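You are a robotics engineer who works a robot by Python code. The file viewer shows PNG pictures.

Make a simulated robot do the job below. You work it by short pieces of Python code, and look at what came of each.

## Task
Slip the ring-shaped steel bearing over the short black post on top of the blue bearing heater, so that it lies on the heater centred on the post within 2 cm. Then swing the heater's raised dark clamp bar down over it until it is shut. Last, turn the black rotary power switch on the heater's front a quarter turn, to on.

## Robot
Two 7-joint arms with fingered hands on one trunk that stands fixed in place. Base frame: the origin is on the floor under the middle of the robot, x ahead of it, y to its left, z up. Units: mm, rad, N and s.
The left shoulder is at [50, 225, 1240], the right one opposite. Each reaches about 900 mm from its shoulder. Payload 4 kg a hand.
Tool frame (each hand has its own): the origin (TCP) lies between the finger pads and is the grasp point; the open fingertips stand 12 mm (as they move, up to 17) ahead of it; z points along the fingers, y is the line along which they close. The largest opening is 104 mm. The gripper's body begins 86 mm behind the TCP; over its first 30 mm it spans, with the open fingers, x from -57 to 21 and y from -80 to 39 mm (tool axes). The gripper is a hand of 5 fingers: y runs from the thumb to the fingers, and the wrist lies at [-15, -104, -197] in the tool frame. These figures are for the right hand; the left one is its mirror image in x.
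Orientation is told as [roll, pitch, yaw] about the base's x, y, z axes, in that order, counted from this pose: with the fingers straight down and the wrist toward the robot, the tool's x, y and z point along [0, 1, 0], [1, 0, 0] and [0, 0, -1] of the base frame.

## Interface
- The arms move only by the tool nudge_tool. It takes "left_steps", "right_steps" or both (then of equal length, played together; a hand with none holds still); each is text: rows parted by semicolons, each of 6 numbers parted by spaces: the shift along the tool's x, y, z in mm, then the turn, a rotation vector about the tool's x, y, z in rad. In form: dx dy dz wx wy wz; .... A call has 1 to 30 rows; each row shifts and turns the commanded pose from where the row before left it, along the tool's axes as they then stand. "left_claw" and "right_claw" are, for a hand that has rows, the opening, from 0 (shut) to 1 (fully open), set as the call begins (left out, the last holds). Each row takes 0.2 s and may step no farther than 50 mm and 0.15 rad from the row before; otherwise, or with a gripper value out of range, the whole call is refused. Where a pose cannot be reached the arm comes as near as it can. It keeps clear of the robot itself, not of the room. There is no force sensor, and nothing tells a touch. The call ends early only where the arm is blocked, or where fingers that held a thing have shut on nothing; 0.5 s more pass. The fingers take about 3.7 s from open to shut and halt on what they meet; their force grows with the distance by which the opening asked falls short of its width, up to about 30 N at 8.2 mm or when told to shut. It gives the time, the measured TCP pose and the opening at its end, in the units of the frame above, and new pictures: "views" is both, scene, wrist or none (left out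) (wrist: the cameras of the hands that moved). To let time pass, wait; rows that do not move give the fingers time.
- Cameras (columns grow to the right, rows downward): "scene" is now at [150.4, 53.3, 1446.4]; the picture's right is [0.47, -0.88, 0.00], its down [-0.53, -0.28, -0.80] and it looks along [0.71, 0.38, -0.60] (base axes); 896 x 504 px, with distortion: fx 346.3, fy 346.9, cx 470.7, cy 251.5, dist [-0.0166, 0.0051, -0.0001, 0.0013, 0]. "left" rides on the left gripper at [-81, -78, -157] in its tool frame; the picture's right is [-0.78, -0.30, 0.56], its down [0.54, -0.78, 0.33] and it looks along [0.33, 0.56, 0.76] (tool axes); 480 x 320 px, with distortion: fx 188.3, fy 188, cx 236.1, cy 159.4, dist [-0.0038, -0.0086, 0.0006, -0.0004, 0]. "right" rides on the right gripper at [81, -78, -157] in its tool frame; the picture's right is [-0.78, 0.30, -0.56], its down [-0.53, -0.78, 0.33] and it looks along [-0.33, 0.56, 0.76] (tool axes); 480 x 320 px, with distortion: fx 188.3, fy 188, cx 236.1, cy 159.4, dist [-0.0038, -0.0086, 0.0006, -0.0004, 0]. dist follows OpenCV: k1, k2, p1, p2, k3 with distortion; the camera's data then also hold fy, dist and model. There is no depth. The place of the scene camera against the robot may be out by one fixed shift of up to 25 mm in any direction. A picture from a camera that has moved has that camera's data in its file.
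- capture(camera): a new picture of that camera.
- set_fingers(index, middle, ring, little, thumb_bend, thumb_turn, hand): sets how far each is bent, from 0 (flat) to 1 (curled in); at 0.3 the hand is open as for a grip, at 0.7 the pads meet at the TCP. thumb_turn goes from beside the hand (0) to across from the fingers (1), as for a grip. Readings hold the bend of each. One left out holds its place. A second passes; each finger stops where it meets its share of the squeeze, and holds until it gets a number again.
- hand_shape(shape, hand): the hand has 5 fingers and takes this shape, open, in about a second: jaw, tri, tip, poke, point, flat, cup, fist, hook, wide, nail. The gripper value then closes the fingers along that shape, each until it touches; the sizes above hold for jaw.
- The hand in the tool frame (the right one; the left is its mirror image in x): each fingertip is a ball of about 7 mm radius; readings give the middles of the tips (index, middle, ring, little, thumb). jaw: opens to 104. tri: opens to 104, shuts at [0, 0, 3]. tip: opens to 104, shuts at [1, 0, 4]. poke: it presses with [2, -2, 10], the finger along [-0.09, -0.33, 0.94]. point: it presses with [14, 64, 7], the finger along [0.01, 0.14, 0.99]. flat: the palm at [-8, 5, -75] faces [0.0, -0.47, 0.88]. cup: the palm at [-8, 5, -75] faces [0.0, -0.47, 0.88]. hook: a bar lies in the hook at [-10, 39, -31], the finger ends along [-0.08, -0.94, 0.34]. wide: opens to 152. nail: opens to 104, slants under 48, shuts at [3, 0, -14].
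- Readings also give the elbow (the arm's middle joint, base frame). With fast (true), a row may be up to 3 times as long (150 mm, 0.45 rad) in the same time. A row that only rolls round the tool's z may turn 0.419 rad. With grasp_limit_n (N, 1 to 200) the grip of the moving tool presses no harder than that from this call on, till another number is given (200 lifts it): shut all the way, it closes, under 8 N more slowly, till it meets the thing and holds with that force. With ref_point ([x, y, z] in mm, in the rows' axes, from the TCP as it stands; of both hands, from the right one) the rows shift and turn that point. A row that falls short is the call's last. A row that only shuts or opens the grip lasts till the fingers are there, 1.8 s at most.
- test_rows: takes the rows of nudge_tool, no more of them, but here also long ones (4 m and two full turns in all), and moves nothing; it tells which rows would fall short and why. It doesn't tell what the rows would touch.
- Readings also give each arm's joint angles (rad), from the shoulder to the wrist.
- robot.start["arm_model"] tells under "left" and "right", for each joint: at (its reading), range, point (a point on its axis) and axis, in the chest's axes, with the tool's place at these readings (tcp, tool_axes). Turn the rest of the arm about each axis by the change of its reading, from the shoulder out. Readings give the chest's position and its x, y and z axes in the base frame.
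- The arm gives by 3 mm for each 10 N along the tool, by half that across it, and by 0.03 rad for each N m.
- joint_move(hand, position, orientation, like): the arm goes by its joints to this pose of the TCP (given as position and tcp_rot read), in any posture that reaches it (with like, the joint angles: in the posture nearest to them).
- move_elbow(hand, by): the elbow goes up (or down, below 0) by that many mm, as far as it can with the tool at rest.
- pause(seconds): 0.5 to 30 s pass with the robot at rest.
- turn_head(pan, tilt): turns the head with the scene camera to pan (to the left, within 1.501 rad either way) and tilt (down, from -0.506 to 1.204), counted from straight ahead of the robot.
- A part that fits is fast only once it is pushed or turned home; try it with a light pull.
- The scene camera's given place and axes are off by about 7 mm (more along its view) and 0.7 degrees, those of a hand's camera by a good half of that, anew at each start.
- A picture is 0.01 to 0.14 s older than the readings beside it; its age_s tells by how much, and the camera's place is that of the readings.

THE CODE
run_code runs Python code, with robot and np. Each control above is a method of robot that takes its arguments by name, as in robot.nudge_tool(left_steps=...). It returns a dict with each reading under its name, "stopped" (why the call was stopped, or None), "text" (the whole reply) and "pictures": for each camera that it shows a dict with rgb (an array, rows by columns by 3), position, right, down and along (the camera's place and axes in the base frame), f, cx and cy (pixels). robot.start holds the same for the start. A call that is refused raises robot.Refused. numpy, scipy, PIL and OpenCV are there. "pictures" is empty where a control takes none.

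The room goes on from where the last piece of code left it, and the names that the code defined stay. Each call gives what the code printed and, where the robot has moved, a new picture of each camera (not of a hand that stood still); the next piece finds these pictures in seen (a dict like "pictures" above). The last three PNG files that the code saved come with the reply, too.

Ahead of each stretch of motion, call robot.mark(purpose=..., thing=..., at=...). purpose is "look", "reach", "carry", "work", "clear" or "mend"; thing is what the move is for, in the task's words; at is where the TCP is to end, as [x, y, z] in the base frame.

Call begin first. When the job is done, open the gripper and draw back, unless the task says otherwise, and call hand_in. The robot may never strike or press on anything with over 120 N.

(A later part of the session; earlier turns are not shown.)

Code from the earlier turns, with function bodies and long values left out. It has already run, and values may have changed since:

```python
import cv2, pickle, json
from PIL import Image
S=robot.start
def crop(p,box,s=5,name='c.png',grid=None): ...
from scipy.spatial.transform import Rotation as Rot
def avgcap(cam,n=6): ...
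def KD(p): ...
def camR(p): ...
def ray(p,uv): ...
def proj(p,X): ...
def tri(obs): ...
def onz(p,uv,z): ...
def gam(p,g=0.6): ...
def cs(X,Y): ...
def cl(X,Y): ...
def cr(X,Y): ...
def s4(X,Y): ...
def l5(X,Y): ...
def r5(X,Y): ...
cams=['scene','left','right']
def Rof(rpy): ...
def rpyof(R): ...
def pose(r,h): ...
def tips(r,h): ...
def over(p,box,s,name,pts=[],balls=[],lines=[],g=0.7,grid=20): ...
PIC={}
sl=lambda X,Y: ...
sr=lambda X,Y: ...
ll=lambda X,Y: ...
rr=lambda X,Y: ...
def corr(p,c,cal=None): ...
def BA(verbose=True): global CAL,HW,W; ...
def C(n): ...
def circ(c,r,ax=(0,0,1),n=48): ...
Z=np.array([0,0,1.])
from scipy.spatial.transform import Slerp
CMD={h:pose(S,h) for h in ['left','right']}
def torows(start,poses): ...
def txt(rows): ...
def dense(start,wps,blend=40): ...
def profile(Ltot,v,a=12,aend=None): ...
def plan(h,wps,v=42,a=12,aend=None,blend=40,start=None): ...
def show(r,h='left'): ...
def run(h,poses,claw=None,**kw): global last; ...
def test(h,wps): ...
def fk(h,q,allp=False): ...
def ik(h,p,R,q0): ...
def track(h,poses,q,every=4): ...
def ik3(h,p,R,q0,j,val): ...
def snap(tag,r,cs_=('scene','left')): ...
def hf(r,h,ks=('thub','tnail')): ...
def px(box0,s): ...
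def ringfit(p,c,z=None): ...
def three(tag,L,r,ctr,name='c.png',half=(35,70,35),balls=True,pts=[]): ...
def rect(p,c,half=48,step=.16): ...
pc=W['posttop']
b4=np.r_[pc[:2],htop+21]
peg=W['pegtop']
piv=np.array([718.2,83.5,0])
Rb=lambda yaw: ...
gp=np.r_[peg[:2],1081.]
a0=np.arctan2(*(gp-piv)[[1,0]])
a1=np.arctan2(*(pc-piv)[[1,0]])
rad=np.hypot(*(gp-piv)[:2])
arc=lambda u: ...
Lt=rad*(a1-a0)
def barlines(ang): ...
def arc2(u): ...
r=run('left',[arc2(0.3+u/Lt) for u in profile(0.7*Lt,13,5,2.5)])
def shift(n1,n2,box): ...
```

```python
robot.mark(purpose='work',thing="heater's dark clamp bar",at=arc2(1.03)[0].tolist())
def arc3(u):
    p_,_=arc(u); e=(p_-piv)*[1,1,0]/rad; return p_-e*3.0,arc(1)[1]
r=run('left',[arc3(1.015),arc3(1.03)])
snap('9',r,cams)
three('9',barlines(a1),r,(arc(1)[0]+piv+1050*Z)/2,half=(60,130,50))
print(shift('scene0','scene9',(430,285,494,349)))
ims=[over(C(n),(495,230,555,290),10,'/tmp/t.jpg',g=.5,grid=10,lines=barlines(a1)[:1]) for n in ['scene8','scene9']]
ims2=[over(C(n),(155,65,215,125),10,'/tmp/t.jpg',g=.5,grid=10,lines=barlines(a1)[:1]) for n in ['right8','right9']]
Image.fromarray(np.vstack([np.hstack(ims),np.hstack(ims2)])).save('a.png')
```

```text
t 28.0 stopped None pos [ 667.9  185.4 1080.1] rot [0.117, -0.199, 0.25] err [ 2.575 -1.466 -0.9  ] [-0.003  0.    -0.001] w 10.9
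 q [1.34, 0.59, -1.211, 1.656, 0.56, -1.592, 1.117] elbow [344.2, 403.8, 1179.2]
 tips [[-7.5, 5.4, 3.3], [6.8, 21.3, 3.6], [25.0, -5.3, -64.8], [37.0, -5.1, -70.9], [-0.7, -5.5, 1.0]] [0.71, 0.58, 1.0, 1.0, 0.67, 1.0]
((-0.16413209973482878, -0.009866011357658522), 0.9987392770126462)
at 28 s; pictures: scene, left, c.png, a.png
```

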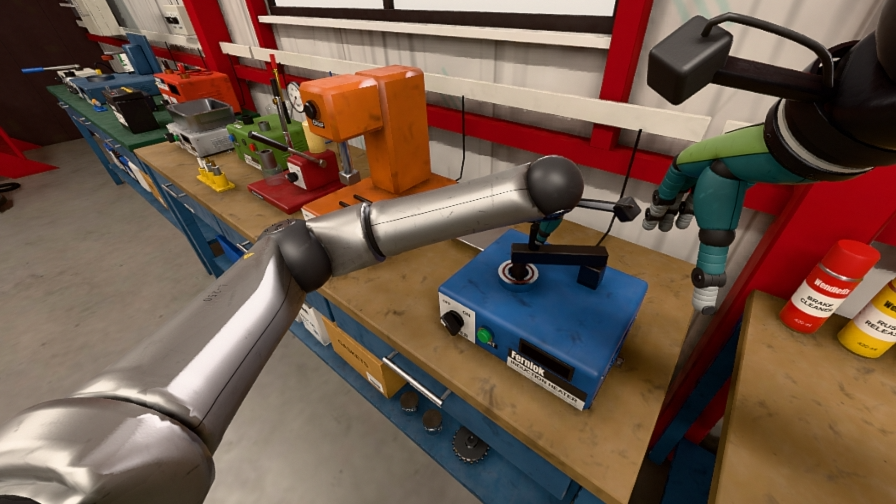

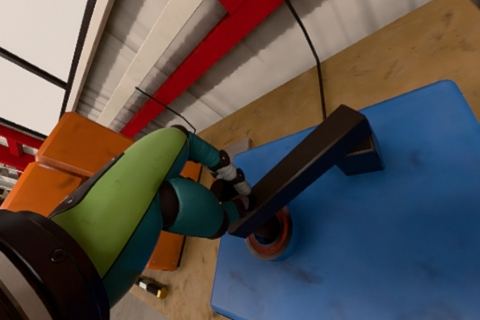

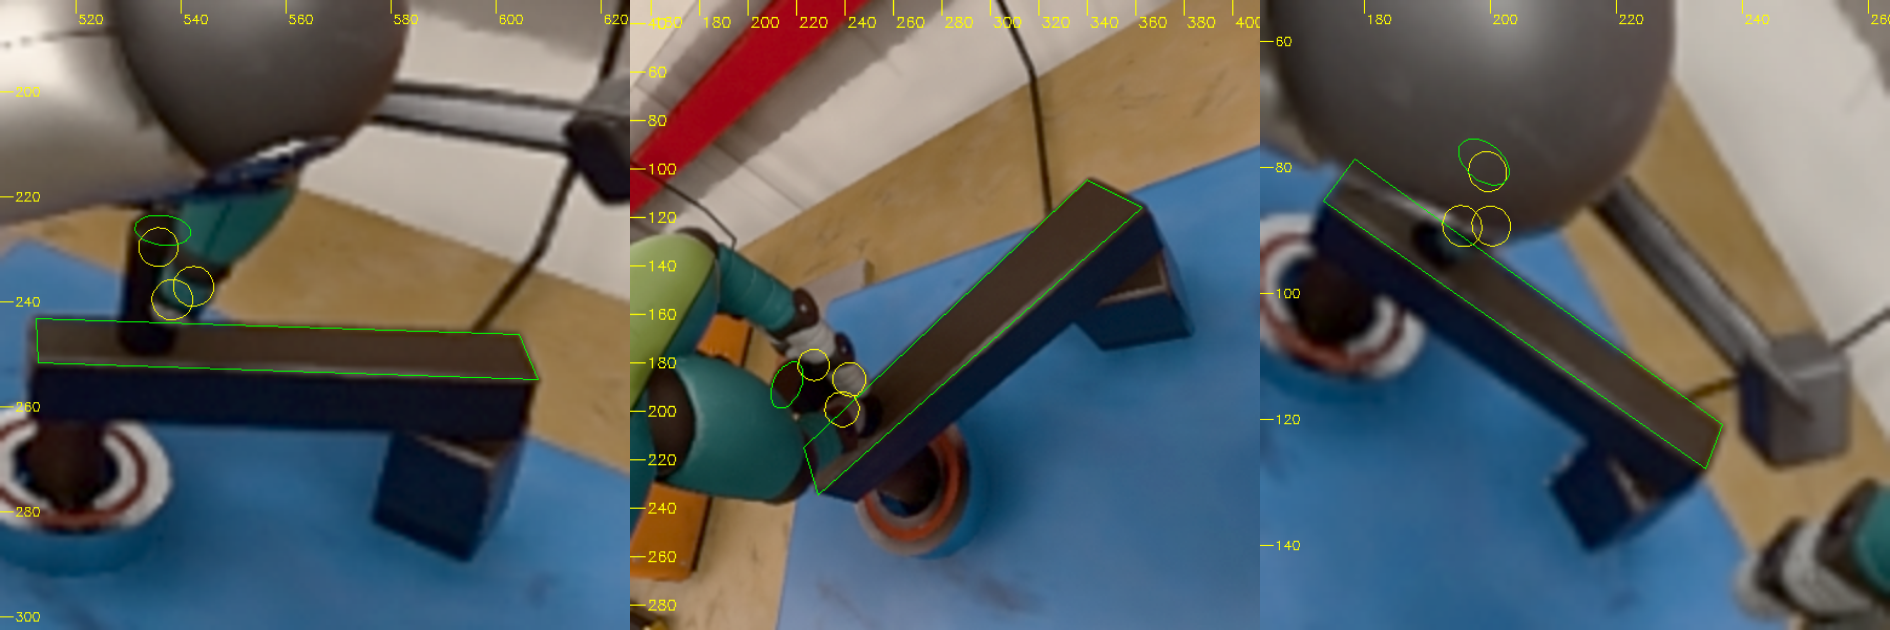

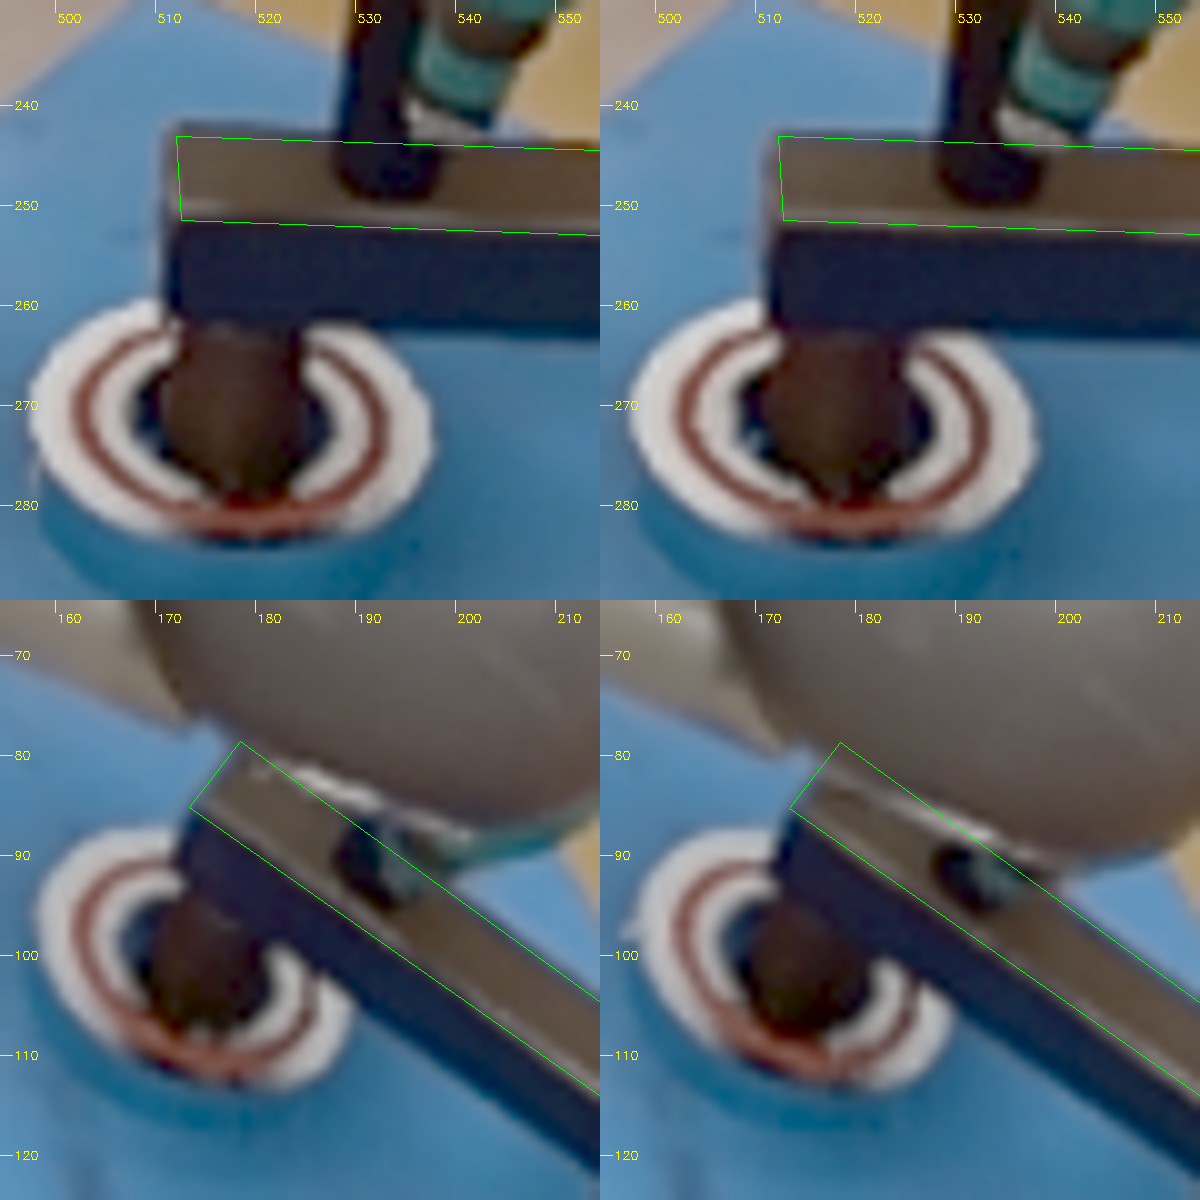

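```python
hy=np.radians(-9.5); EX=np.array([np.cos(hy),np.sin(hy),0]); EY=np.array([-EX[1],EX[0],0])
kc=(W['lab_TL']+W['lab_TR'])/2-46*Z; print(kc)
def knob(kc,ang,Lk=24,Tk=6,D=34,Rd=23,Dd=8):
    u=np.cos(ang)*Z-np.sin(ang)*EY; v=np.cross(EX,u)   # ang: clockwise from up, seen from the front
    cor=[(-Lk,-Tk),(Lk,-Tk),(Lk,Tk),(-Lk,Tk),(-Lk,-Tk)]
    Ls=[circ(kc-Dd*EX,Rd,EX),circ(kc,Rd,EX),np.array([kc-D*EX+a*u+b*v for a,b in cor])]
    Ls+=[np.array([kc-d*EX+a*u+b*v for d in (Dd,D)]) for a,b in cor[:4]]
    return Ls
lab=[np.array([W['lab_TL'],W['lab_TR'],W['lab_TR']-92*Z,W['lab_TL']-92*Z,W['lab_TL']])]
three('0',knob(kc,-np.pi/4)+lab,S,kc-15*EX,half=(30,26,26),balls=False)
```

```text
[551.509 297.535 918.058]
at 28 s; pictures: c.png
```

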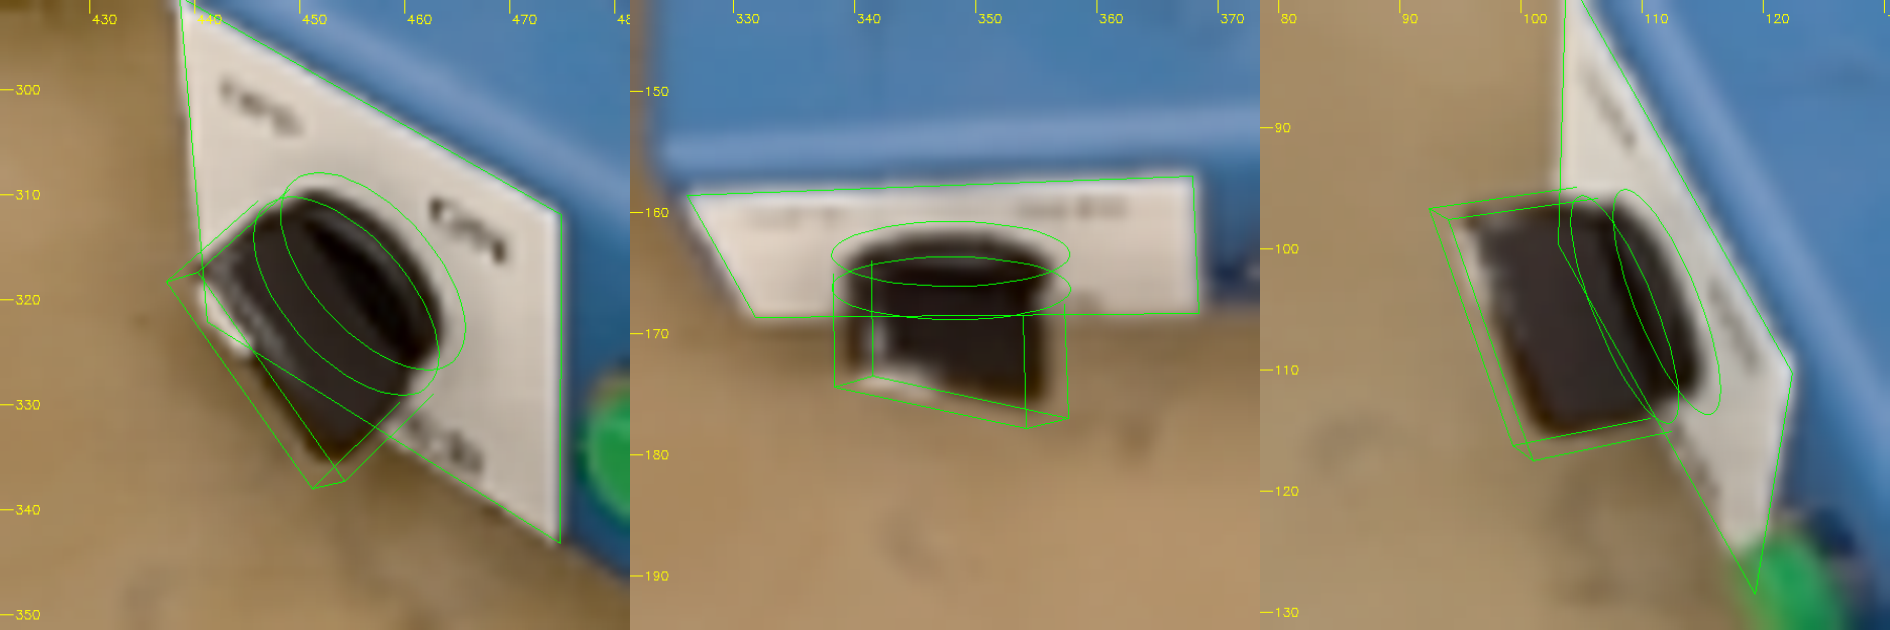

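```python
kc=np.array([551.3,297.5,917.2])
hA=tri([(C('scene0'),s4(15,713)),(C('left0'),np.array([308,205.])),(C('right0'),np.array([46,97.]))]); hB=tri([(C('scene0'),s4(247,897)),(C('left0'),np.array([369,211.])),(C('right0'),r5(78,662))])
HF_=np.array([EX,EY,Z]); loc=lambda X:(np.array(X)-kc)@HF_.T
print(hA,loc(hA[0]),hB,loc(hB[0]),'green',loc(W['green']))
print('edge',loc(onz(C('scene0'),s4(0,600),860)),loc(onz(C('scene0'),s4(500,955),860)))
def sw(ang,back=0,tx=0.2,ty=0.3,depth=23.5):
    u=np.cos(ang)*Z-np.sin(ang)*EY; x=-u; z=EX; y=np.cross(z,x)
    R=np.array([x,y,z]).T@Rot.from_rotvec([0,ty,0]).as_matrix()@Rot.from_rotvec([tx,0,0]).as_matrix()
    return kc-depth*EX-back*R[:,2],R
HM={'ttip':([0,-25,3],8),'tIP':([0,-35,-15],11),'tMCP':([0,-45,-50],15),'tCMC':([0,-52,-100],28),'idx':([-9,26,4],7),'mid':([9,26,4],7),'midPIP':([10,45,-35],10),'litPIP':([44,22,-45],10),'litDIP':([41,0,-42],9),'litMCP':([46,22,-85],12),'palm':([40,-30,-115],20),'flange':([15,-70,-152],45),'wrist':([15,-104,-197],48),'cam':([-81,-78,-157],38)}
def clear(p,R):
    out={}
    for k,(c,rr_) in HM.items():
        l=loc(p+R@np.array(c,float)); d=np.hypot(max(0,-95-l[0]),max(0,l[2]+57))-rr_
        hl=loc(hA[0]); d2=np.hypot(l[0]-hl[0],l[2]-hl[2])-8-rr_; out[k]=round(min(d,d2))
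    return sorted(out.items(),key=lambda t:t[1])[:4]
for a in [-45,-20,0,20,45,55]:
    p_,R_=sw(np.radians(a)); print(a,'y',(HF_@R_[:,1]).round(2),'wrist',loc(p_+R_@[15,-104,-197]).round(),clear(p_,R_))
p_,R_=sw(-np.pi/4)
print('tips',[loc(p_+R_@np.array(t)).round(1) for t in ([-9,12,4],[9,12,4],[0,-12,2.5])], rpyof(R_))
pn,Rn=CMD['left']
wps=[(pn+[-5,5,50],Rn),(np.array([540,280,1110.]),Slerp([0,1],Rot.from_matrix([Rn,R_]))(0.45).as_matrix()),sw(-np.pi/4,90),sw(-np.pi/4,45)]
wps[2]=(wps[2][0]+40*Z,R_)
test('left',wps+[sw(np.radians(a)) for a in [-45,-20,0,20,45,55]])
q=track('left',plan('left',wps)+[sw(np.radians(a)) for a in range(-45,56,10)],r['left_joint angles'],2)
```

```text
(array([470.521, 445.678, 787.721]), [array([ 0.3, -0.4]), array([-0.2, -0.1]), array([-0.4,  0.5])]) [-104.128  132.813 -129.479] (array([440.632, 273.962, 786.657]), [array([-0. , -0.6]), array([-0.3, -0.1]), array([-0.2,  0.6])]) [-105.265  -41.481 -130.543] green [-12.094 -74.53   11.26 ]
edge [-89.714 145.298 -57.2  ] [ -87.388 -176.036  -57.2  ]
-45 y [ 0.19  0.65 -0.73] wrist [-232.  -10.   79.] [('litPIP', 4), ('midPIP', 9), ('litMCP', 11), ('litDIP', 23)]
-20 y [ 0.19  0.9  -0.39] wrist [-232.  -42.   67.] [('litPIP', 8), ('litMCP', 18), ('litDIP', 20), ('midPIP', 28)]
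0 y [ 0.19  0.98 -0.06] wrist [-232.  -63.   49.] [('litPIP', 17), ('litDIP', 21), ('litMCP', 28), ('mid', 39)]
20 y [0.19 0.94 0.28] wrist [-232.  -76.   24.] [('litDIP', 25), ('litPIP', 29), ('ttip', 41), ('tIP', 41)]
45 y [0.19 0.73 0.65] wrist [-232.  -79.  -10.] [('tIP', 28), ('tMCP', 30), ('ttip', 32), ('litDIP', 35)]
55 y [0.19 0.61 0.77] wrist [-232.  -76.  -23.] [('tIP', 24), ('tMCP', 24), ('ttip', 29), ('tCMC', 31)]
tips [array([-14.8,  12.5,  -3. ]), array([-20.1,   0.4, -15.2]), array([-23.4,  -8.7,   8.7])] [-1.476  0.825  1.122]
every row is in reach
left fingertips at the last pose, as now bent (base frame): [[534.0, 298.0, 924.0], [537.0, 320.0, 928.0], [461.0, 321.0, 921.0], [454.0, 331.0, 916.0], [527.0, 297.0, 913.0]]
0 [ 664.  188. 1093.] [ 1.36  0.6  -1.2   1.67  0.58 -1.61  1.1 ] 0.0 elb [ 345.  406. 1183.] wr [ 529.  144. 1265.]
2 [ 652.  198. 1126.] [ 1.39  0.63 -1.14  1.72  0.63 -1.66  1.13] 0.0 elb [ 339.  418. 1194.] wr [ 516.  159. 1300.]
4 [ 623.  219. 1124.] [ 1.3   0.76 -1.04  1.87  0.67 -1.66  1.33] 0.0 elb [ 309.  453. 1178.] wr [ 483.  199. 1298.]
6 [ 593.  241. 1119.] [ 1.19  0.9  -0.94  2.01  0.72 -1.62  1.56] 0.0 elb [ 269.  488. 1164.] wr [ 446.  238. 1288.]
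8 [ 562.  264. 1114.] [ 1.05  1.05 -0.84  2.14  0.78 -1.52  1.79] 0.0 elb [ 219.  521. 1159.] wr [ 408.  276. 1275.]
10 [ 536.  283. 1101.] [ 0.89  1.22 -0.76  2.24  0.8  -1.35  2.06] 0.0 elb [ 162.  550. 1169.] wr [ 371.  307. 1251.]
12 [ 517.  297. 1072.] [ 0.71  1.38 -0.77  2.31  0.71 -1.12  2.39] 0.0 elb [ 112.  566. 1190.] wr [ 342.  329. 1208.]
14 [ 498.  311. 1042.] [ 0.56  1.52 -0.83  2.35  0.5  -0.89  2.81] 0.0 elb [  80.  574. 1218.] wr [ 313.  347. 1162.]
16 [ 480.  324. 1011.] [-0.49  1.35  0.11  2.36  0.32 -0.81  2.98] 0.0 elb [  33.  567. 1165.] wr [ 285.  359. 1116.]
18 [461. 338. 981.] [-0.6   1.07  0.18  2.33  0.22 -0.72  3.  ] 0.0 elb [ -27.  534. 1093.] wr [ 258.  368. 1069.]
20 [468. 336. 944.] [-0.51  0.88  0.07  2.25  0.15 -0.66  3.  ] 0.0 elb [ -41.  496. 1037.] wr [ 260.  360. 1023.]
22 [489. 324. 920.] [-0.39  0.82 -0.05  2.16  0.11 -0.66  2.97] 0.0 elb [ -22.  480. 1010.] wr [281. 348. 999.]
24 [528. 301. 917.] [-0.19  0.73 -0.2   2.1  -0.05 -0.78  2.87] 0.0 elb [ 20. 454. 977.] wr [318. 312. 994.]
26 [528. 301. 917.] [-0.17  0.68 -0.26  2.09 -0.37 -0.86  2.76] 0.0 elb [ 21. 441. 965.] wr [314. 288. 981.]
28 [528. 301. 917.] [-0.16  0.65 -0.34  2.06 -0.69 -0.9   2.66] 0.0 elb [ 23. 432. 958.] wr [311. 270. 960.]
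30 [528. 301. 917.] [-0.15  0.64 -0.41  2.   -1.   -0.93  2.59] 0.0 elb [ 26. 429. 956.] wr [309. 259. 935.]
32 [528. 301. 917.] [-0.12  0.66 -0.48  1.92 -1.28 -0.97  2.52] 0.0 elb [ 33. 432. 958.] wr [309. 258. 907.]
33 [528. 301. 917.] [-0.11  0.67 -0.52  1.88 -1.41 -0.99  2.49] 0.0 elb [ 37. 435. 960.] wr [309. 261. 893.]
at 28 s; pictures: scene
```

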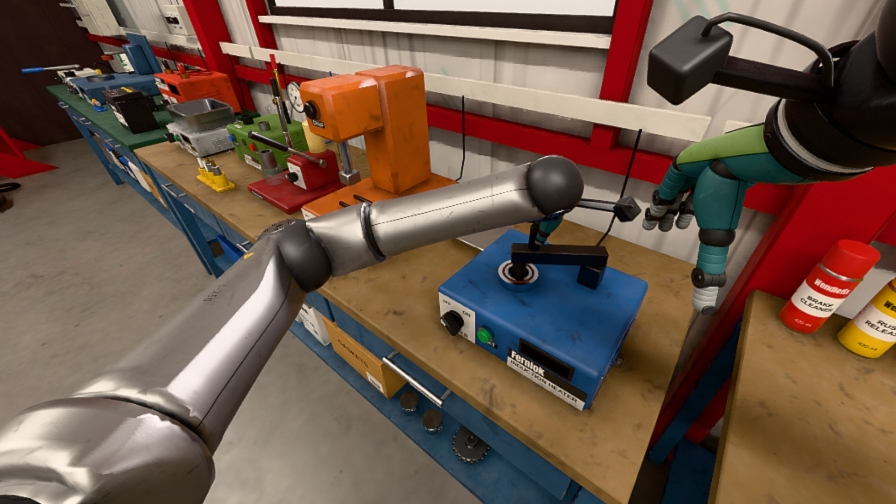

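```python
HM.update({'litPIP':([43,6,-46],10),'litDIP':([39,-12,-50],8),'litMCP':([46,18,-80],12)})
def hb(r_):
    p_,R_=pose(r_,'left'); return [(p_+R_@np.array(c,float),rr_) for k,(c,rr_) in HM.items() if k[:3] in('lit','pal','fla','wri','cam','tCM')]
ims=[over(C('scene1'),(340,155,460,275),6,'/tmp/t.jpg',balls=hb(PIC['scene1'][2])),over(C('scene3'),(465,135,585,255),6,'/tmp/t.jpg',balls=hb(PIC['scene3'][2]))]
Image.fromarray(np.hstack(ims)).save('a.png')
SW=lambda deg,back=0:sw(np.radians(deg),back,0.12,0.32,24)
for a in [-45,-20,0,20,45,55]: print(a,clear(*SW(a)))
p_,R_=SW(-45)
print('tips',[loc(p_+R_@np.array(t)).round(1) for t in ([-9,12,4],[9,12,4],[0,-12,2.5])])
sl2=Slerp([0,1],Rot.from_matrix([Rn,R_]))
wps=[(pn+[-3,5,55],Rn),(np.array([590,275,1130.]),sl2(0.25).as_matrix()),(np.array([485,325,1040.]),sl2(0.7).as_matrix()),(SW(-45,55)[0]+12*Z,R_),SW(-45,42)]
ps=plan('left',wps,v=42,a=9,aend=7,blend=30); print(len(ps))
pr,Rr_=pose(r,'right'); RB=[(X,9) for X in tips(r,'right')]+[(pr+Rr_@(np.array(c)*[-1,1,1.]),rr_) for c,rr_ in HM.values()]
for p1,R1 in ps:
    d=min((np.linalg.norm(p1+R1@np.array(c,float)-X)-rr_-r2,k) for k,(c,rr_) in HM.items() for X,r2 in RB)
    print(p1.round(),loc(p1).round(),round(d[0]),d[1],clear(p1,R1)[0])
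print(robot.test_rows(left_steps=txt(torows(CMD['left'],ps+[SW(a) for a in [-45,-10,20,55]])))['text'])
```

```text
-45 [('midPIP', 12), ('litMCP', 17), ('litPIP', 20), ('mid', 24)]
-20 [('litPIP', 18), ('litMCP', 22), ('midPIP', 30), ('mid', 31)]
0 [('litPIP', 20), ('litDIP', 28), ('litMCP', 29), ('mid', 39)]
20 [('litPIP', 26), ('litDIP', 27), ('litMCP', 39), ('ttip', 40)]
45 [('tIP', 27), ('tMCP', 27), ('litDIP', 30), ('ttip', 31)]
55 [('tMCP', 20), ('tIP', 22), ('tCMC', 24), ('ttip', 28)]
tips [array([-16. ,  12.9,  -3.2]), array([-21.7,   0.8, -15.3]), array([-23. ,  -8.9,   8.4])]
24
[ 665.  188. 1090.] [130. -90. 172.] 42 cam ('ttip', 213)
[ 664.  189. 1107.] [129. -88. 190.] 38 cam ('ttip', 231)
[ 660.  194. 1126.] [125. -84. 209.] 39 cam ('ttip', 250)
[ 650.  206. 1135.] [112. -74. 218.] 47 cam ('ttip', 259)
[ 634.  225. 1134.] [ 93. -58. 216.] 63 cam ('ttip', 258)
[ 617.  244. 1132.] [ 74. -42. 215.] 86 cam ('ttip', 257)
[ 601.  262. 1131.] [ 55. -27. 214.] 112 cam ('ttip', 256)
[ 586.  276. 1126.] [ 38. -15. 209.] 136 cam ('ttip', 252)
[ 573.  283. 1115.] [ 23. -11. 198.] 153 cam ('mid', 242)
[ 560.  289. 1104.] [ 10.  -7. 187.] 171 cam ('mid', 229)
[ 547.  296. 1093.] [ -4.  -3. 176.] 191 cam ('mid', 216)
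[ 533.  302. 1081.] [-18.   1. 164.] 211 cam ('mid', 202)
[ 520.  308. 1070.] [-32.   5. 153.] 233 cam ('mid', 189)
[ 507.  314. 1059.] [-46.   9. 142.] 254 cam ('mid', 176)
[ 494.  321. 1048.] [-60.  13. 131.] 273 cam ('mid', 163)
[ 486.  325. 1033.] [-69.  16. 116.] 294 cam ('mid', 147)
[ 484.  325. 1015.] [-71.  16.  97.] 316 cam ('mid', 127)
[483. 326. 995.] [-72.  16.  78.] 334 cam ('mid', 106)
[481. 326. 976.] [-74.  17.  59.] 352 cam ('midPIP', 81)
[481. 326. 960.] [-75.  17.  43.] 366 tIP ('midPIP', 61)
[480. 326. 947.] [-75.  17.  30.] 375 tIP ('midPIP', 45)
[482. 325. 936.] [-73.  16.  19.] 380 wrist ('midPIP', 33)
[487. 323. 928.] [-68.  14.  11.] 381 wrist ('midPIP', 23)
[491. 321. 923.] [-64.  13.   6.] 380 wrist ('midPIP', 18)
every row is in reach
left fingertips at the last pose, as now bent (base frame): [[533.0, 298.0, 924.0], [534.0, 321.0, 929.0], [459.0, 318.0, 917.0], [451.0, 327.0, 913.0], [527.0, 298.0, 912.0]]
at 28 s; pictures: scene, a.png
```

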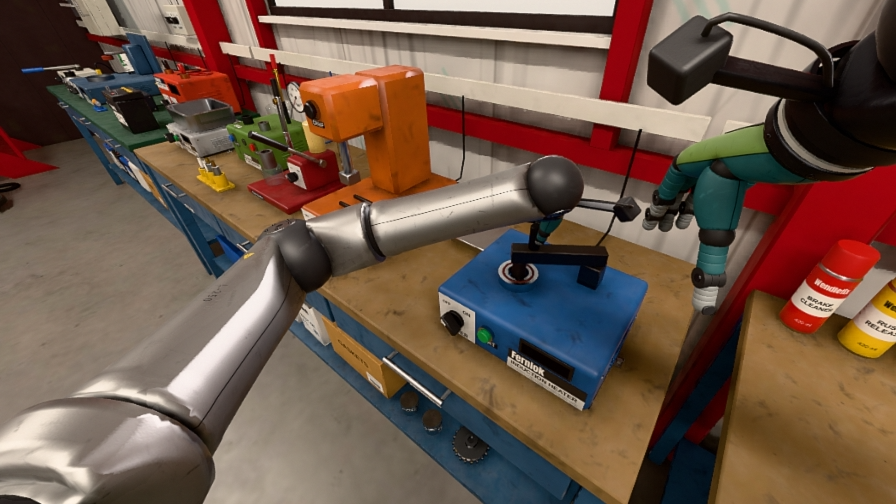

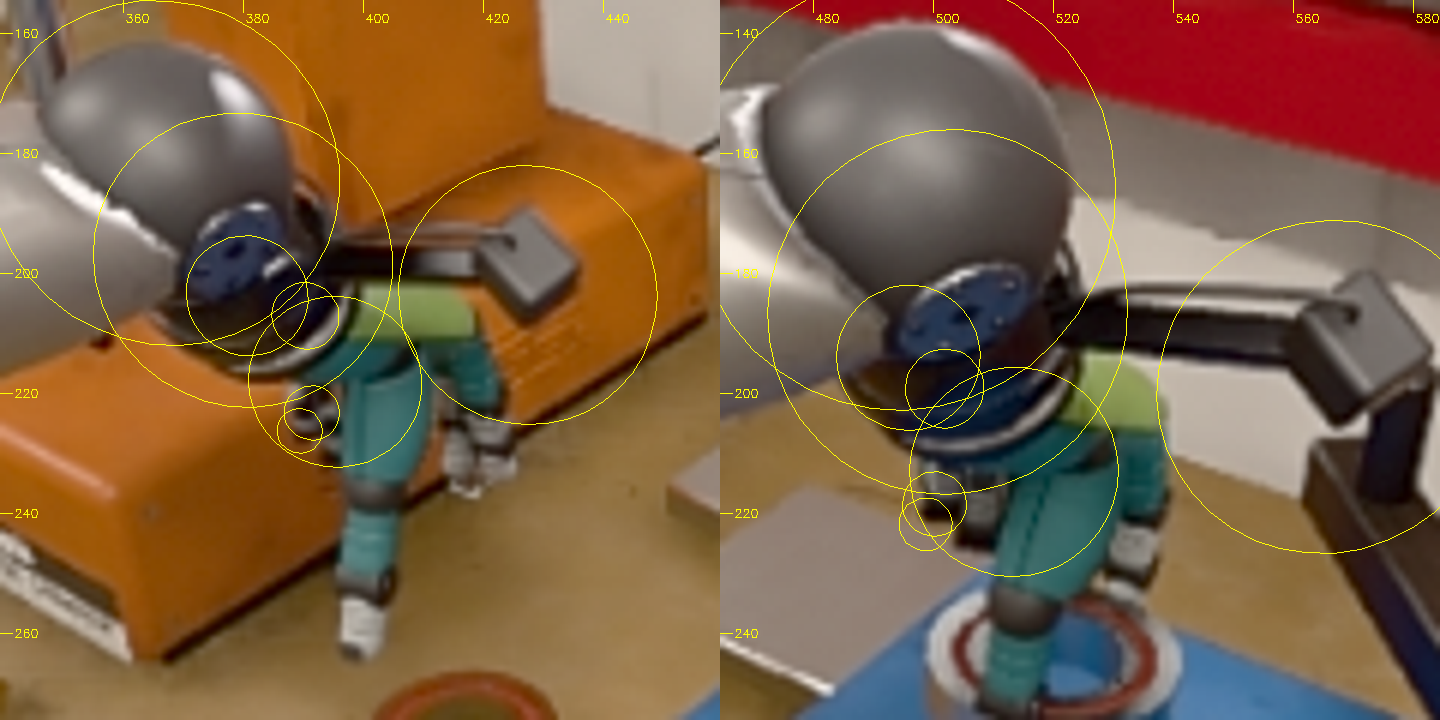

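```python
robot.mark(purpose='clear',thing="heater's dark clamp bar",at=wps[0][0].tolist())
r=run('left',[CMD['left']],claw=0.42)
robot.mark(purpose='reach',thing="black rotary power switch",at=SW(-45)[0].tolist())
r=run('left',ps)
snap('10',r,cams)
KN=lambda deg:knob(kc,np.radians(deg),21,5.5,30,20,7)
three('10',KN(-45)+lab,r,kc-25*EX,half=(45,70,40))
three('10',barlines(a1),r,pc+30*Z,half=(60,130,50),name='a.png')
```

```text
t 29.7 stopped None pos [ 665.3  186.8 1080.4] rot [0.12, -0.2, 0.25] err [-0.025 -0.066 -0.6  ] [0. 0. 0.] w 46.7
 q [1.34, 0.593, -1.211, 1.663, 0.562, -1.599, 1.117] elbow [345.2, 403.5, 1177.1]
 tips [[-8.1, 30.1, 3.7], [9.0, 29.9, 4.0], [24.8, -5.8, -57.5], [37.1, -6.4, -63.5], [-0.4, -29.5, 2.8]] [0.53, 0.52, 0.96, 0.97, 0.53, 1.0]
t 35.4 stopped None pos [489.6 320.6 923.3] rot [-1.376, 0.814, 1.232] err [-1.108 -0.048  0.38 ] [ 0.001 -0.004 -0.002] w 45.9
 q [-0.325, 0.45, 0.129, 2.201, 0.274, -0.888, 2.457] elbow [-29.2, 381.3, 937.0]
 tips [[-8.5, 29.1, 4.4], [9.2, 28.9, 3.4], [25.2, -7.2, -56.3], [37.3, -8.1, -62.5], [-0.4, -29.5, 2.8]] [0.53, 0.53, 0.95, 0.96, 0.53, 1.0]
at 35 s; pictures: scene, left, c.png, a.png
```

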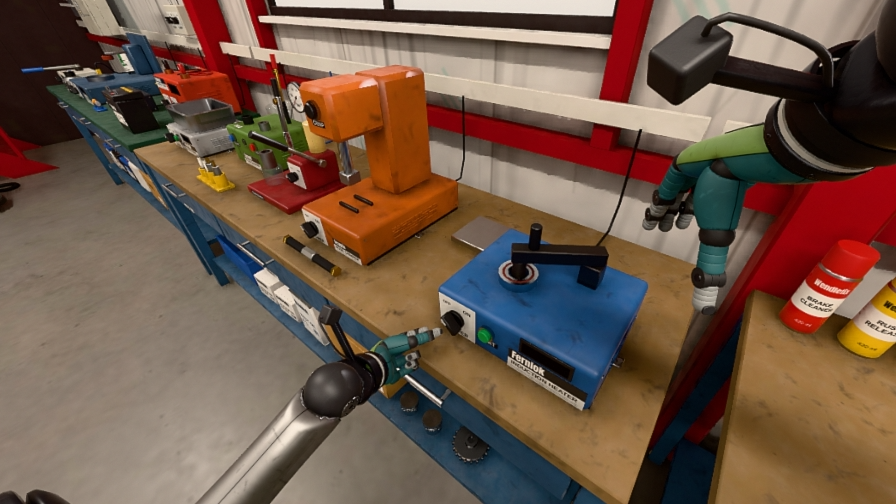

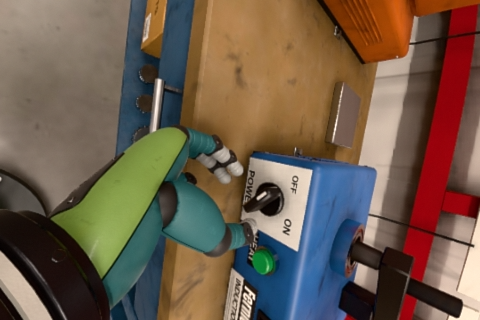

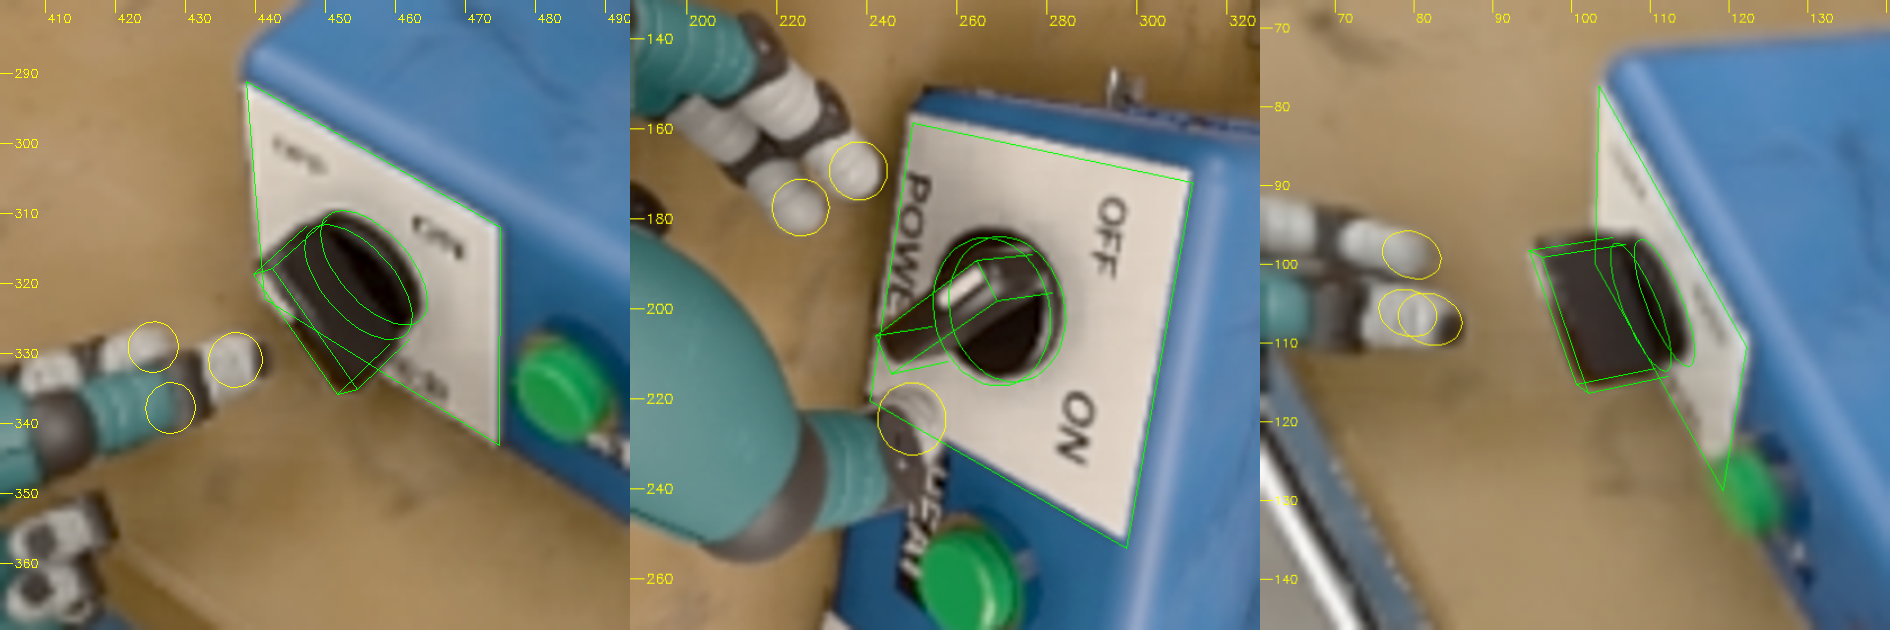

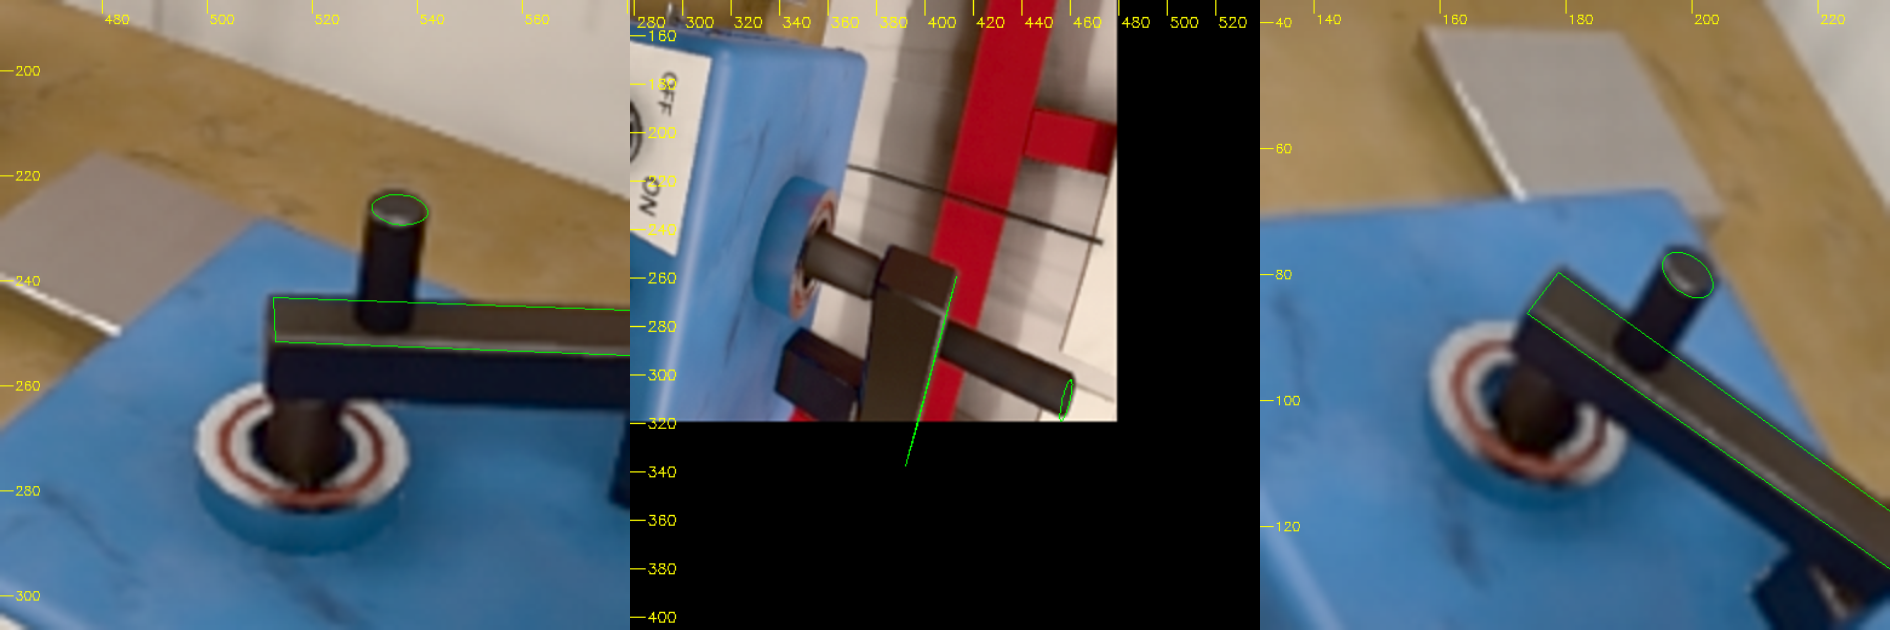

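```python
kc=kc+1.8*EY
robot.mark(purpose='reach',thing="black rotary power switch",at=SW(-45)[0].tolist())
r=run('left',plan('left',[SW(-45)],v=12,a=5,aend=3),claw=0.27)
r=run('left',[CMD['left']],claw=0.0,grasp_limit_n=200)
snap('11',r,cams)
three('11',KN(-45),r,kc-25*EX,half=(40,50,35))
```

```text
t 36.9 stopped None pos [528.6 303.2 917.9] rot [-1.375, 0.813, 1.234] err [ 0.674 -0.036  0.7  ] [ 0.002 -0.004 -0.001] w 26.3
 q [-0.188, 0.414, 0.044, 2.11, 0.216, -0.92, 2.463] elbow [10.1, 363.0, 922.6]
 tips [[-8.0, 21.1, 3.1], [8.9, 19.3, 4.5], [25.2, -7.2, -56.3], [35.5, -8.3, -61.9], [0.2, -20.6, 2.8]] [0.59, 0.6, 0.95, 0.96, 0.6, 1.0]
t 38.8 stopped None pos [528.6 302.2 915.6] rot [-1.371, 0.818, 1.237] err [ 0.674 -1.036 -1.6  ] [-0.002  0.    -0.001] w 7.1
 q [-0.187, 0.41, 0.044, 2.112, 0.215, -0.925, 2.463] elbow [7.8, 365.8, 921.6]
 tips [[-10.5, 11.8, 4.0], [5.9, 12.1, 3.1], [24.9, -7.5, -60.8], [35.9, -7.3, -66.5], [-1.0, -8.3, 2.1]] [0.66, 0.66, 0.99, 1.0, 0.68, 1.0]
at 39 s; pictures: scene, left, c.png
```

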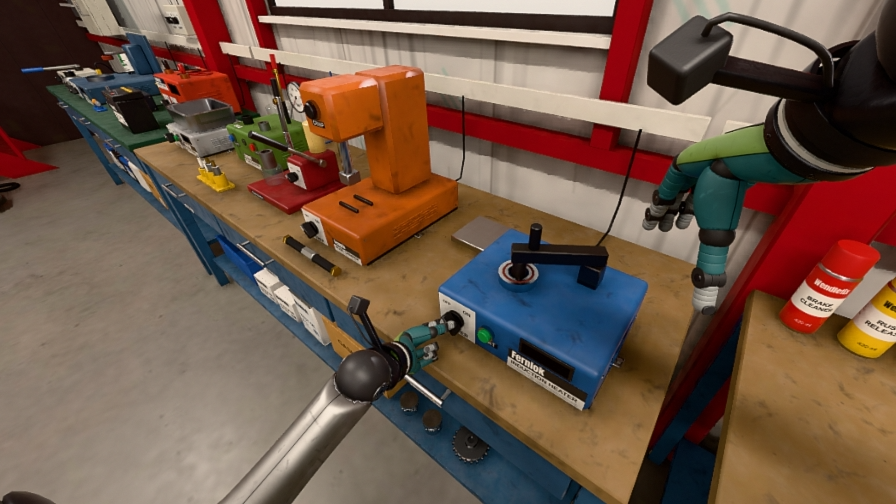

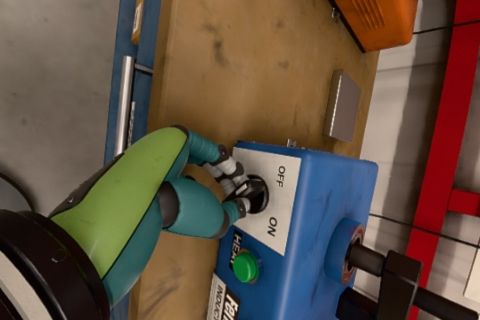

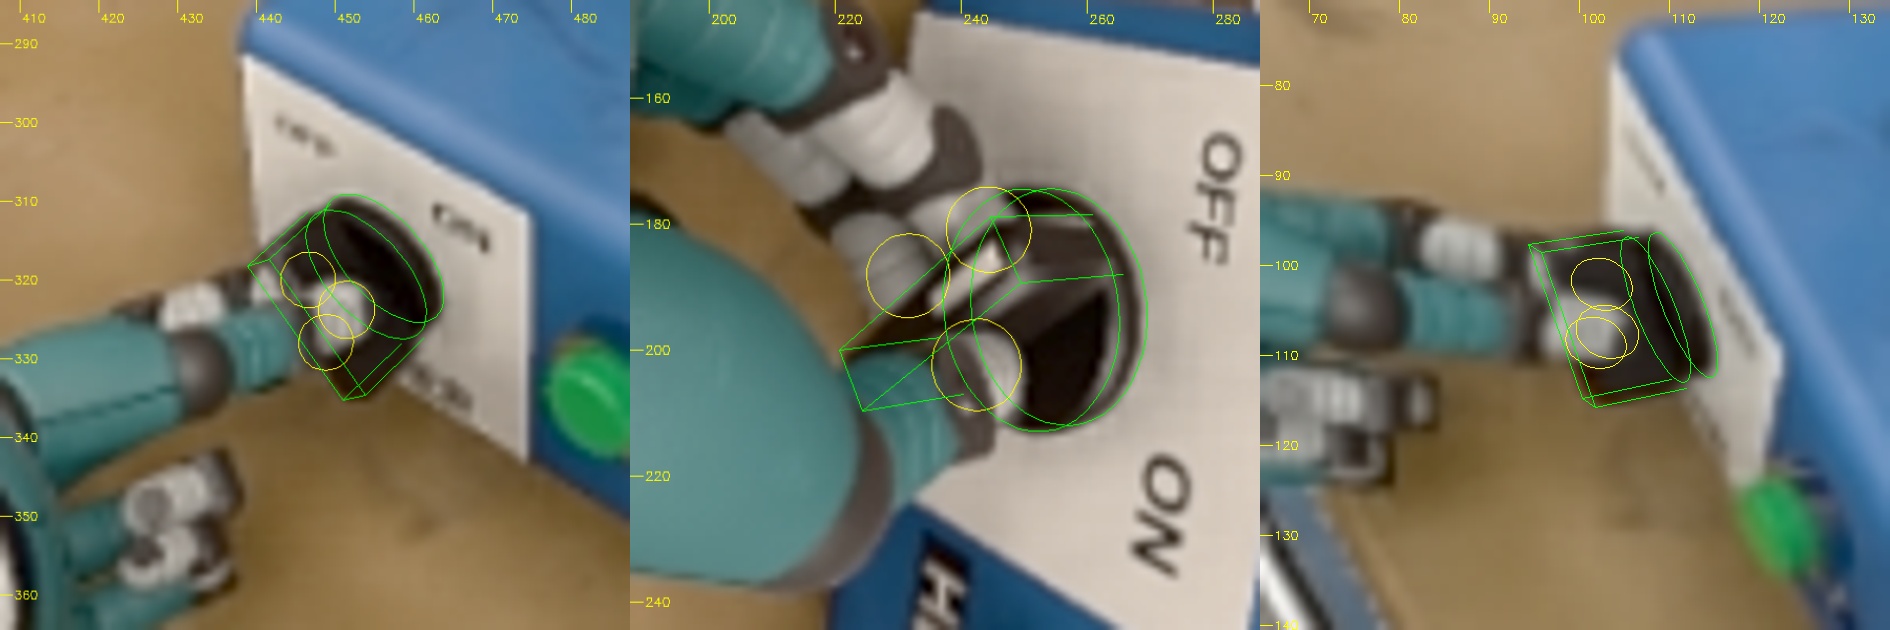

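```python
ps=[SW(-45+u) for u in profile(90,7.5,2.5,2)]
tr=robot.test_rows(left_steps=txt(torows(CMD['left'],ps))); print(len(ps),tr['text']); assert 'every row is in reach' in tr['text']
robot.mark(purpose='work',thing="black rotary power switch",at=SW(45)[0].tolist())
r=run('left',ps)
snap('12',r,cams)
three('12',KN(45),r,kc-25*EX,half=(40,50,35),balls=False)
```

```text
15 every row is in reach
left fingertips at the last pose, as now bent (base frame): [[536.0, 305.0, 931.0], [532.0, 316.0, 920.0], [463.0, 318.0, 914.0], [455.0, 326.0, 909.0], [528.0, 296.0, 911.0]]
t 42.1 stopped None pos [528.6 303.2 915. ] rot [-1.14, -0.741, 1.25] err [ 0.674 -0.036 -2.2  ] [0.    0.003 0.002] w 6.7
 q [-0.232, 0.297, -0.183, 1.88, -1.557, -0.695, 2.478] elbow [-8.5, 325.1, 909.9]
 tips [[-9.2, 12.6, 4.2], [8.6, 10.8, 3.0], [24.5, -5.1, -66.3], [36.5, -5.9, -71.3], [-2.5, -9.9, 2.7]] [0.66, 0.68, 1.0, 1.0, 0.68, 1.0]
at 42 s; pictures: scene, left, c.png
```

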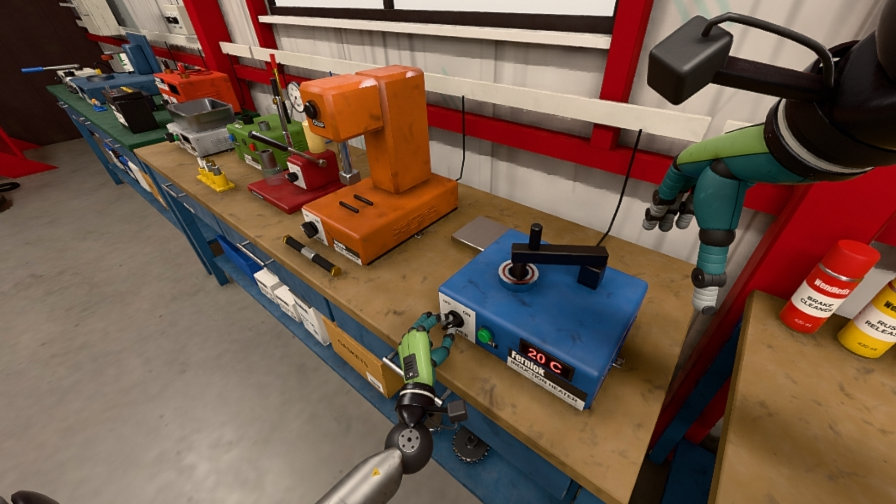

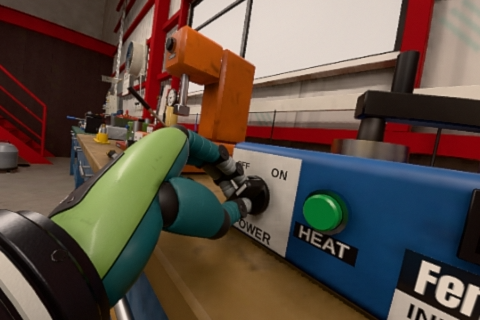

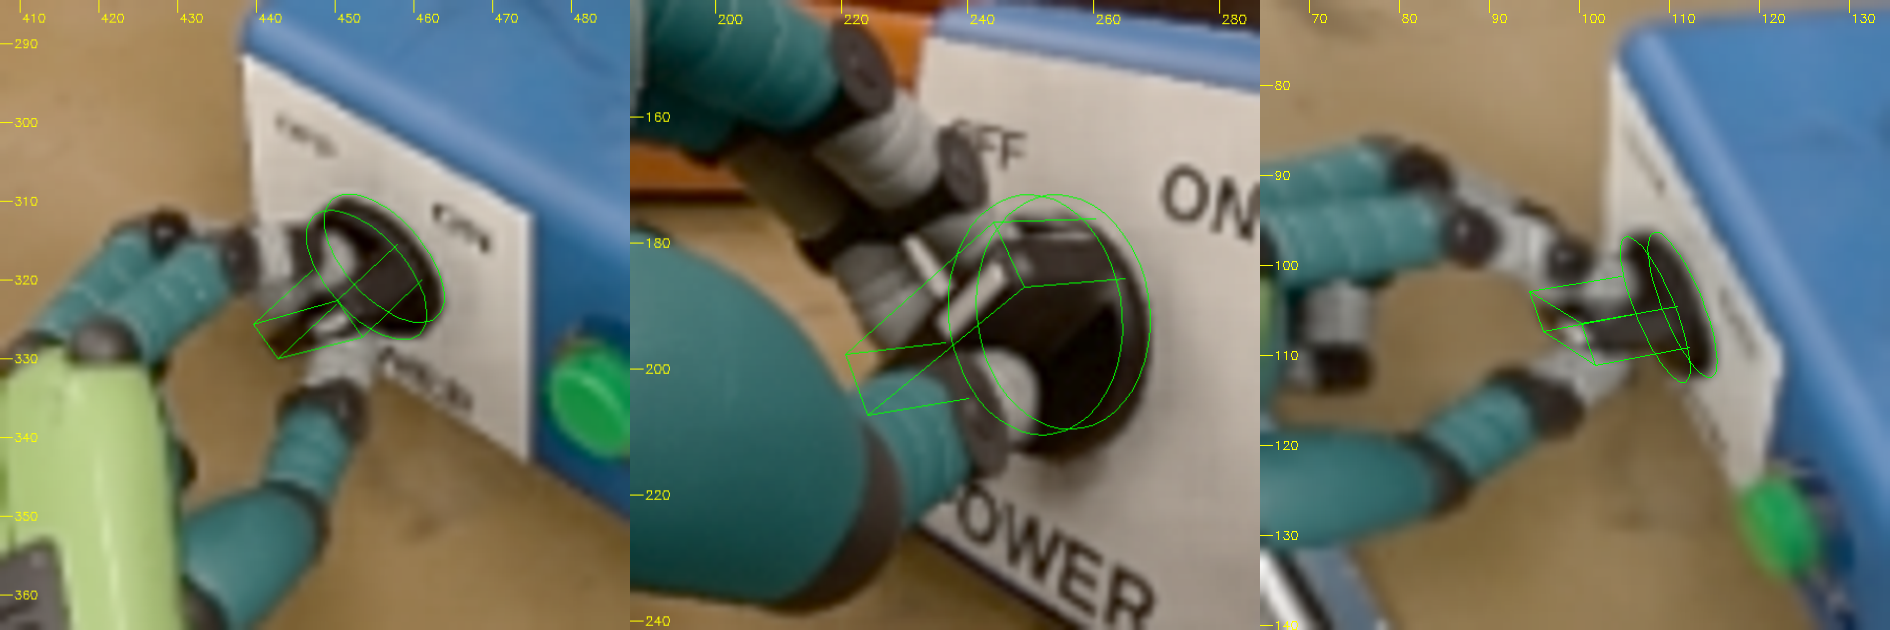

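```python
robot.mark(purpose='work',thing="black rotary power switch",at=SW(51)[0].tolist())
r=run('left',[SW(48),SW(51)])
p_,R_=SW(51)
end=p_-110*EX+70*Z
wps=[(p_-45*EX+3*Z,R_),(end,R_)]
tr=test('left',wps); assert 'every row is in reach' in tr['text']
robot.mark(purpose='clear',thing="black rotary power switch",at=end.tolist())
r=run('left',[CMD['left']],claw=0.4)
r=run('left',plan('left',wps,v=28,a=7,aend=7,blend=20))
snap('13',r,cams)
three('13',KN(45),r,kc-25*EX,half=(40,50,35),balls=False)
three('13',barlines(a1)+[circ(b4,38.5)],r,pc+30*Z,half=(60,80,50),name='a.png',balls=False)
d=np.abs(PIC['scene13'][0]['rgb'].astype(int)-PIC['scene0'][0]['rgb']).clip(0,85)*3
Image.fromarray(d.astype(np.uint8)).save('b.png')
print('bearing',ringfit(C('scene13'),b4),ringfit(C('right13'),b4),'post',pc)
```

```text
t 42.9 stopped None pos [528.8 303.1 915.5] rot [-1.113, -0.844, 1.231] err [ 0.874 -0.136 -1.7  ] [0.001 0.004 0.003] w 7.0
 q [-0.225, 0.325, -0.208, 1.852, -1.66, -0.719, 2.506] elbow [-4.6, 333.3, 912.0]
 tips [[-9.2, 12.6, 4.2], [8.6, 9.7, 2.4], [24.5, -5.1, -66.3], [36.5, -5.9, -71.3], [-0.2, -10.1, 2.9]] [0.66, 0.69, 1.0, 1.0, 0.68, 1.0]
every row is in reach
left fingertips at the last pose, as now bent (base frame): [[427.0, 322.0, 1000.0], [421.0, 335.0, 988.0], [350.0, 338.0, 988.0], [343.0, 346.0, 981.0], [420.0, 315.0, 979.0]]
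t 44.6 stopped None pos [526.5 304.1 916.3] rot [-1.116, -0.846, 1.232] err [-1.426  0.864 -0.9  ] [0.002 0.002 0.002] w 43.4
 q [-0.225, 0.328, -0.206, 1.854, -1.66, -0.717, 2.505] elbow [-6.9, 333.4, 908.6]
 tips [[-8.8, 28.1, 3.5], [8.6, 27.9, 4.2], [25.2, -6.8, -55.8], [36.6, -7.4, -62.9], [0.2, -29.3, 3.0]] [0.54, 0.54, 0.96, 0.97, 0.52, 1.0]
t 46.6 stopped None pos [419.  321.3 987.5] rot [-1.113, -0.846, 1.228] err [-0.435 -0.092  0.3  ] [ 0.003  0.004 -0.   ] w 42.7
 q [-0.59, 0.407, -0.079, 2.269, -1.559, -0.731, 2.403] elbow [-111.8, 362.3, 960.2]
 tips [[-8.8, 28.1, 3.5], [8.6, 27.9, 4.2], [25.2, -6.8, -55.8], [36.7, -7.3, -61.7], [0.2, -29.3, 3.0]] [0.54, 0.54, 0.95, 0.96, 0.52, 1.0]
bearing (array([652.639, 213.231, 996.382]), np.float64(28.886517503977952)) (array([655.305, 213.404, 996.382]), np.float64(28.431251267665008)) post [ 658.12   214.184 1022.799]
at 47 s; pictures: scene, left, c.png, a.png, b.png
```

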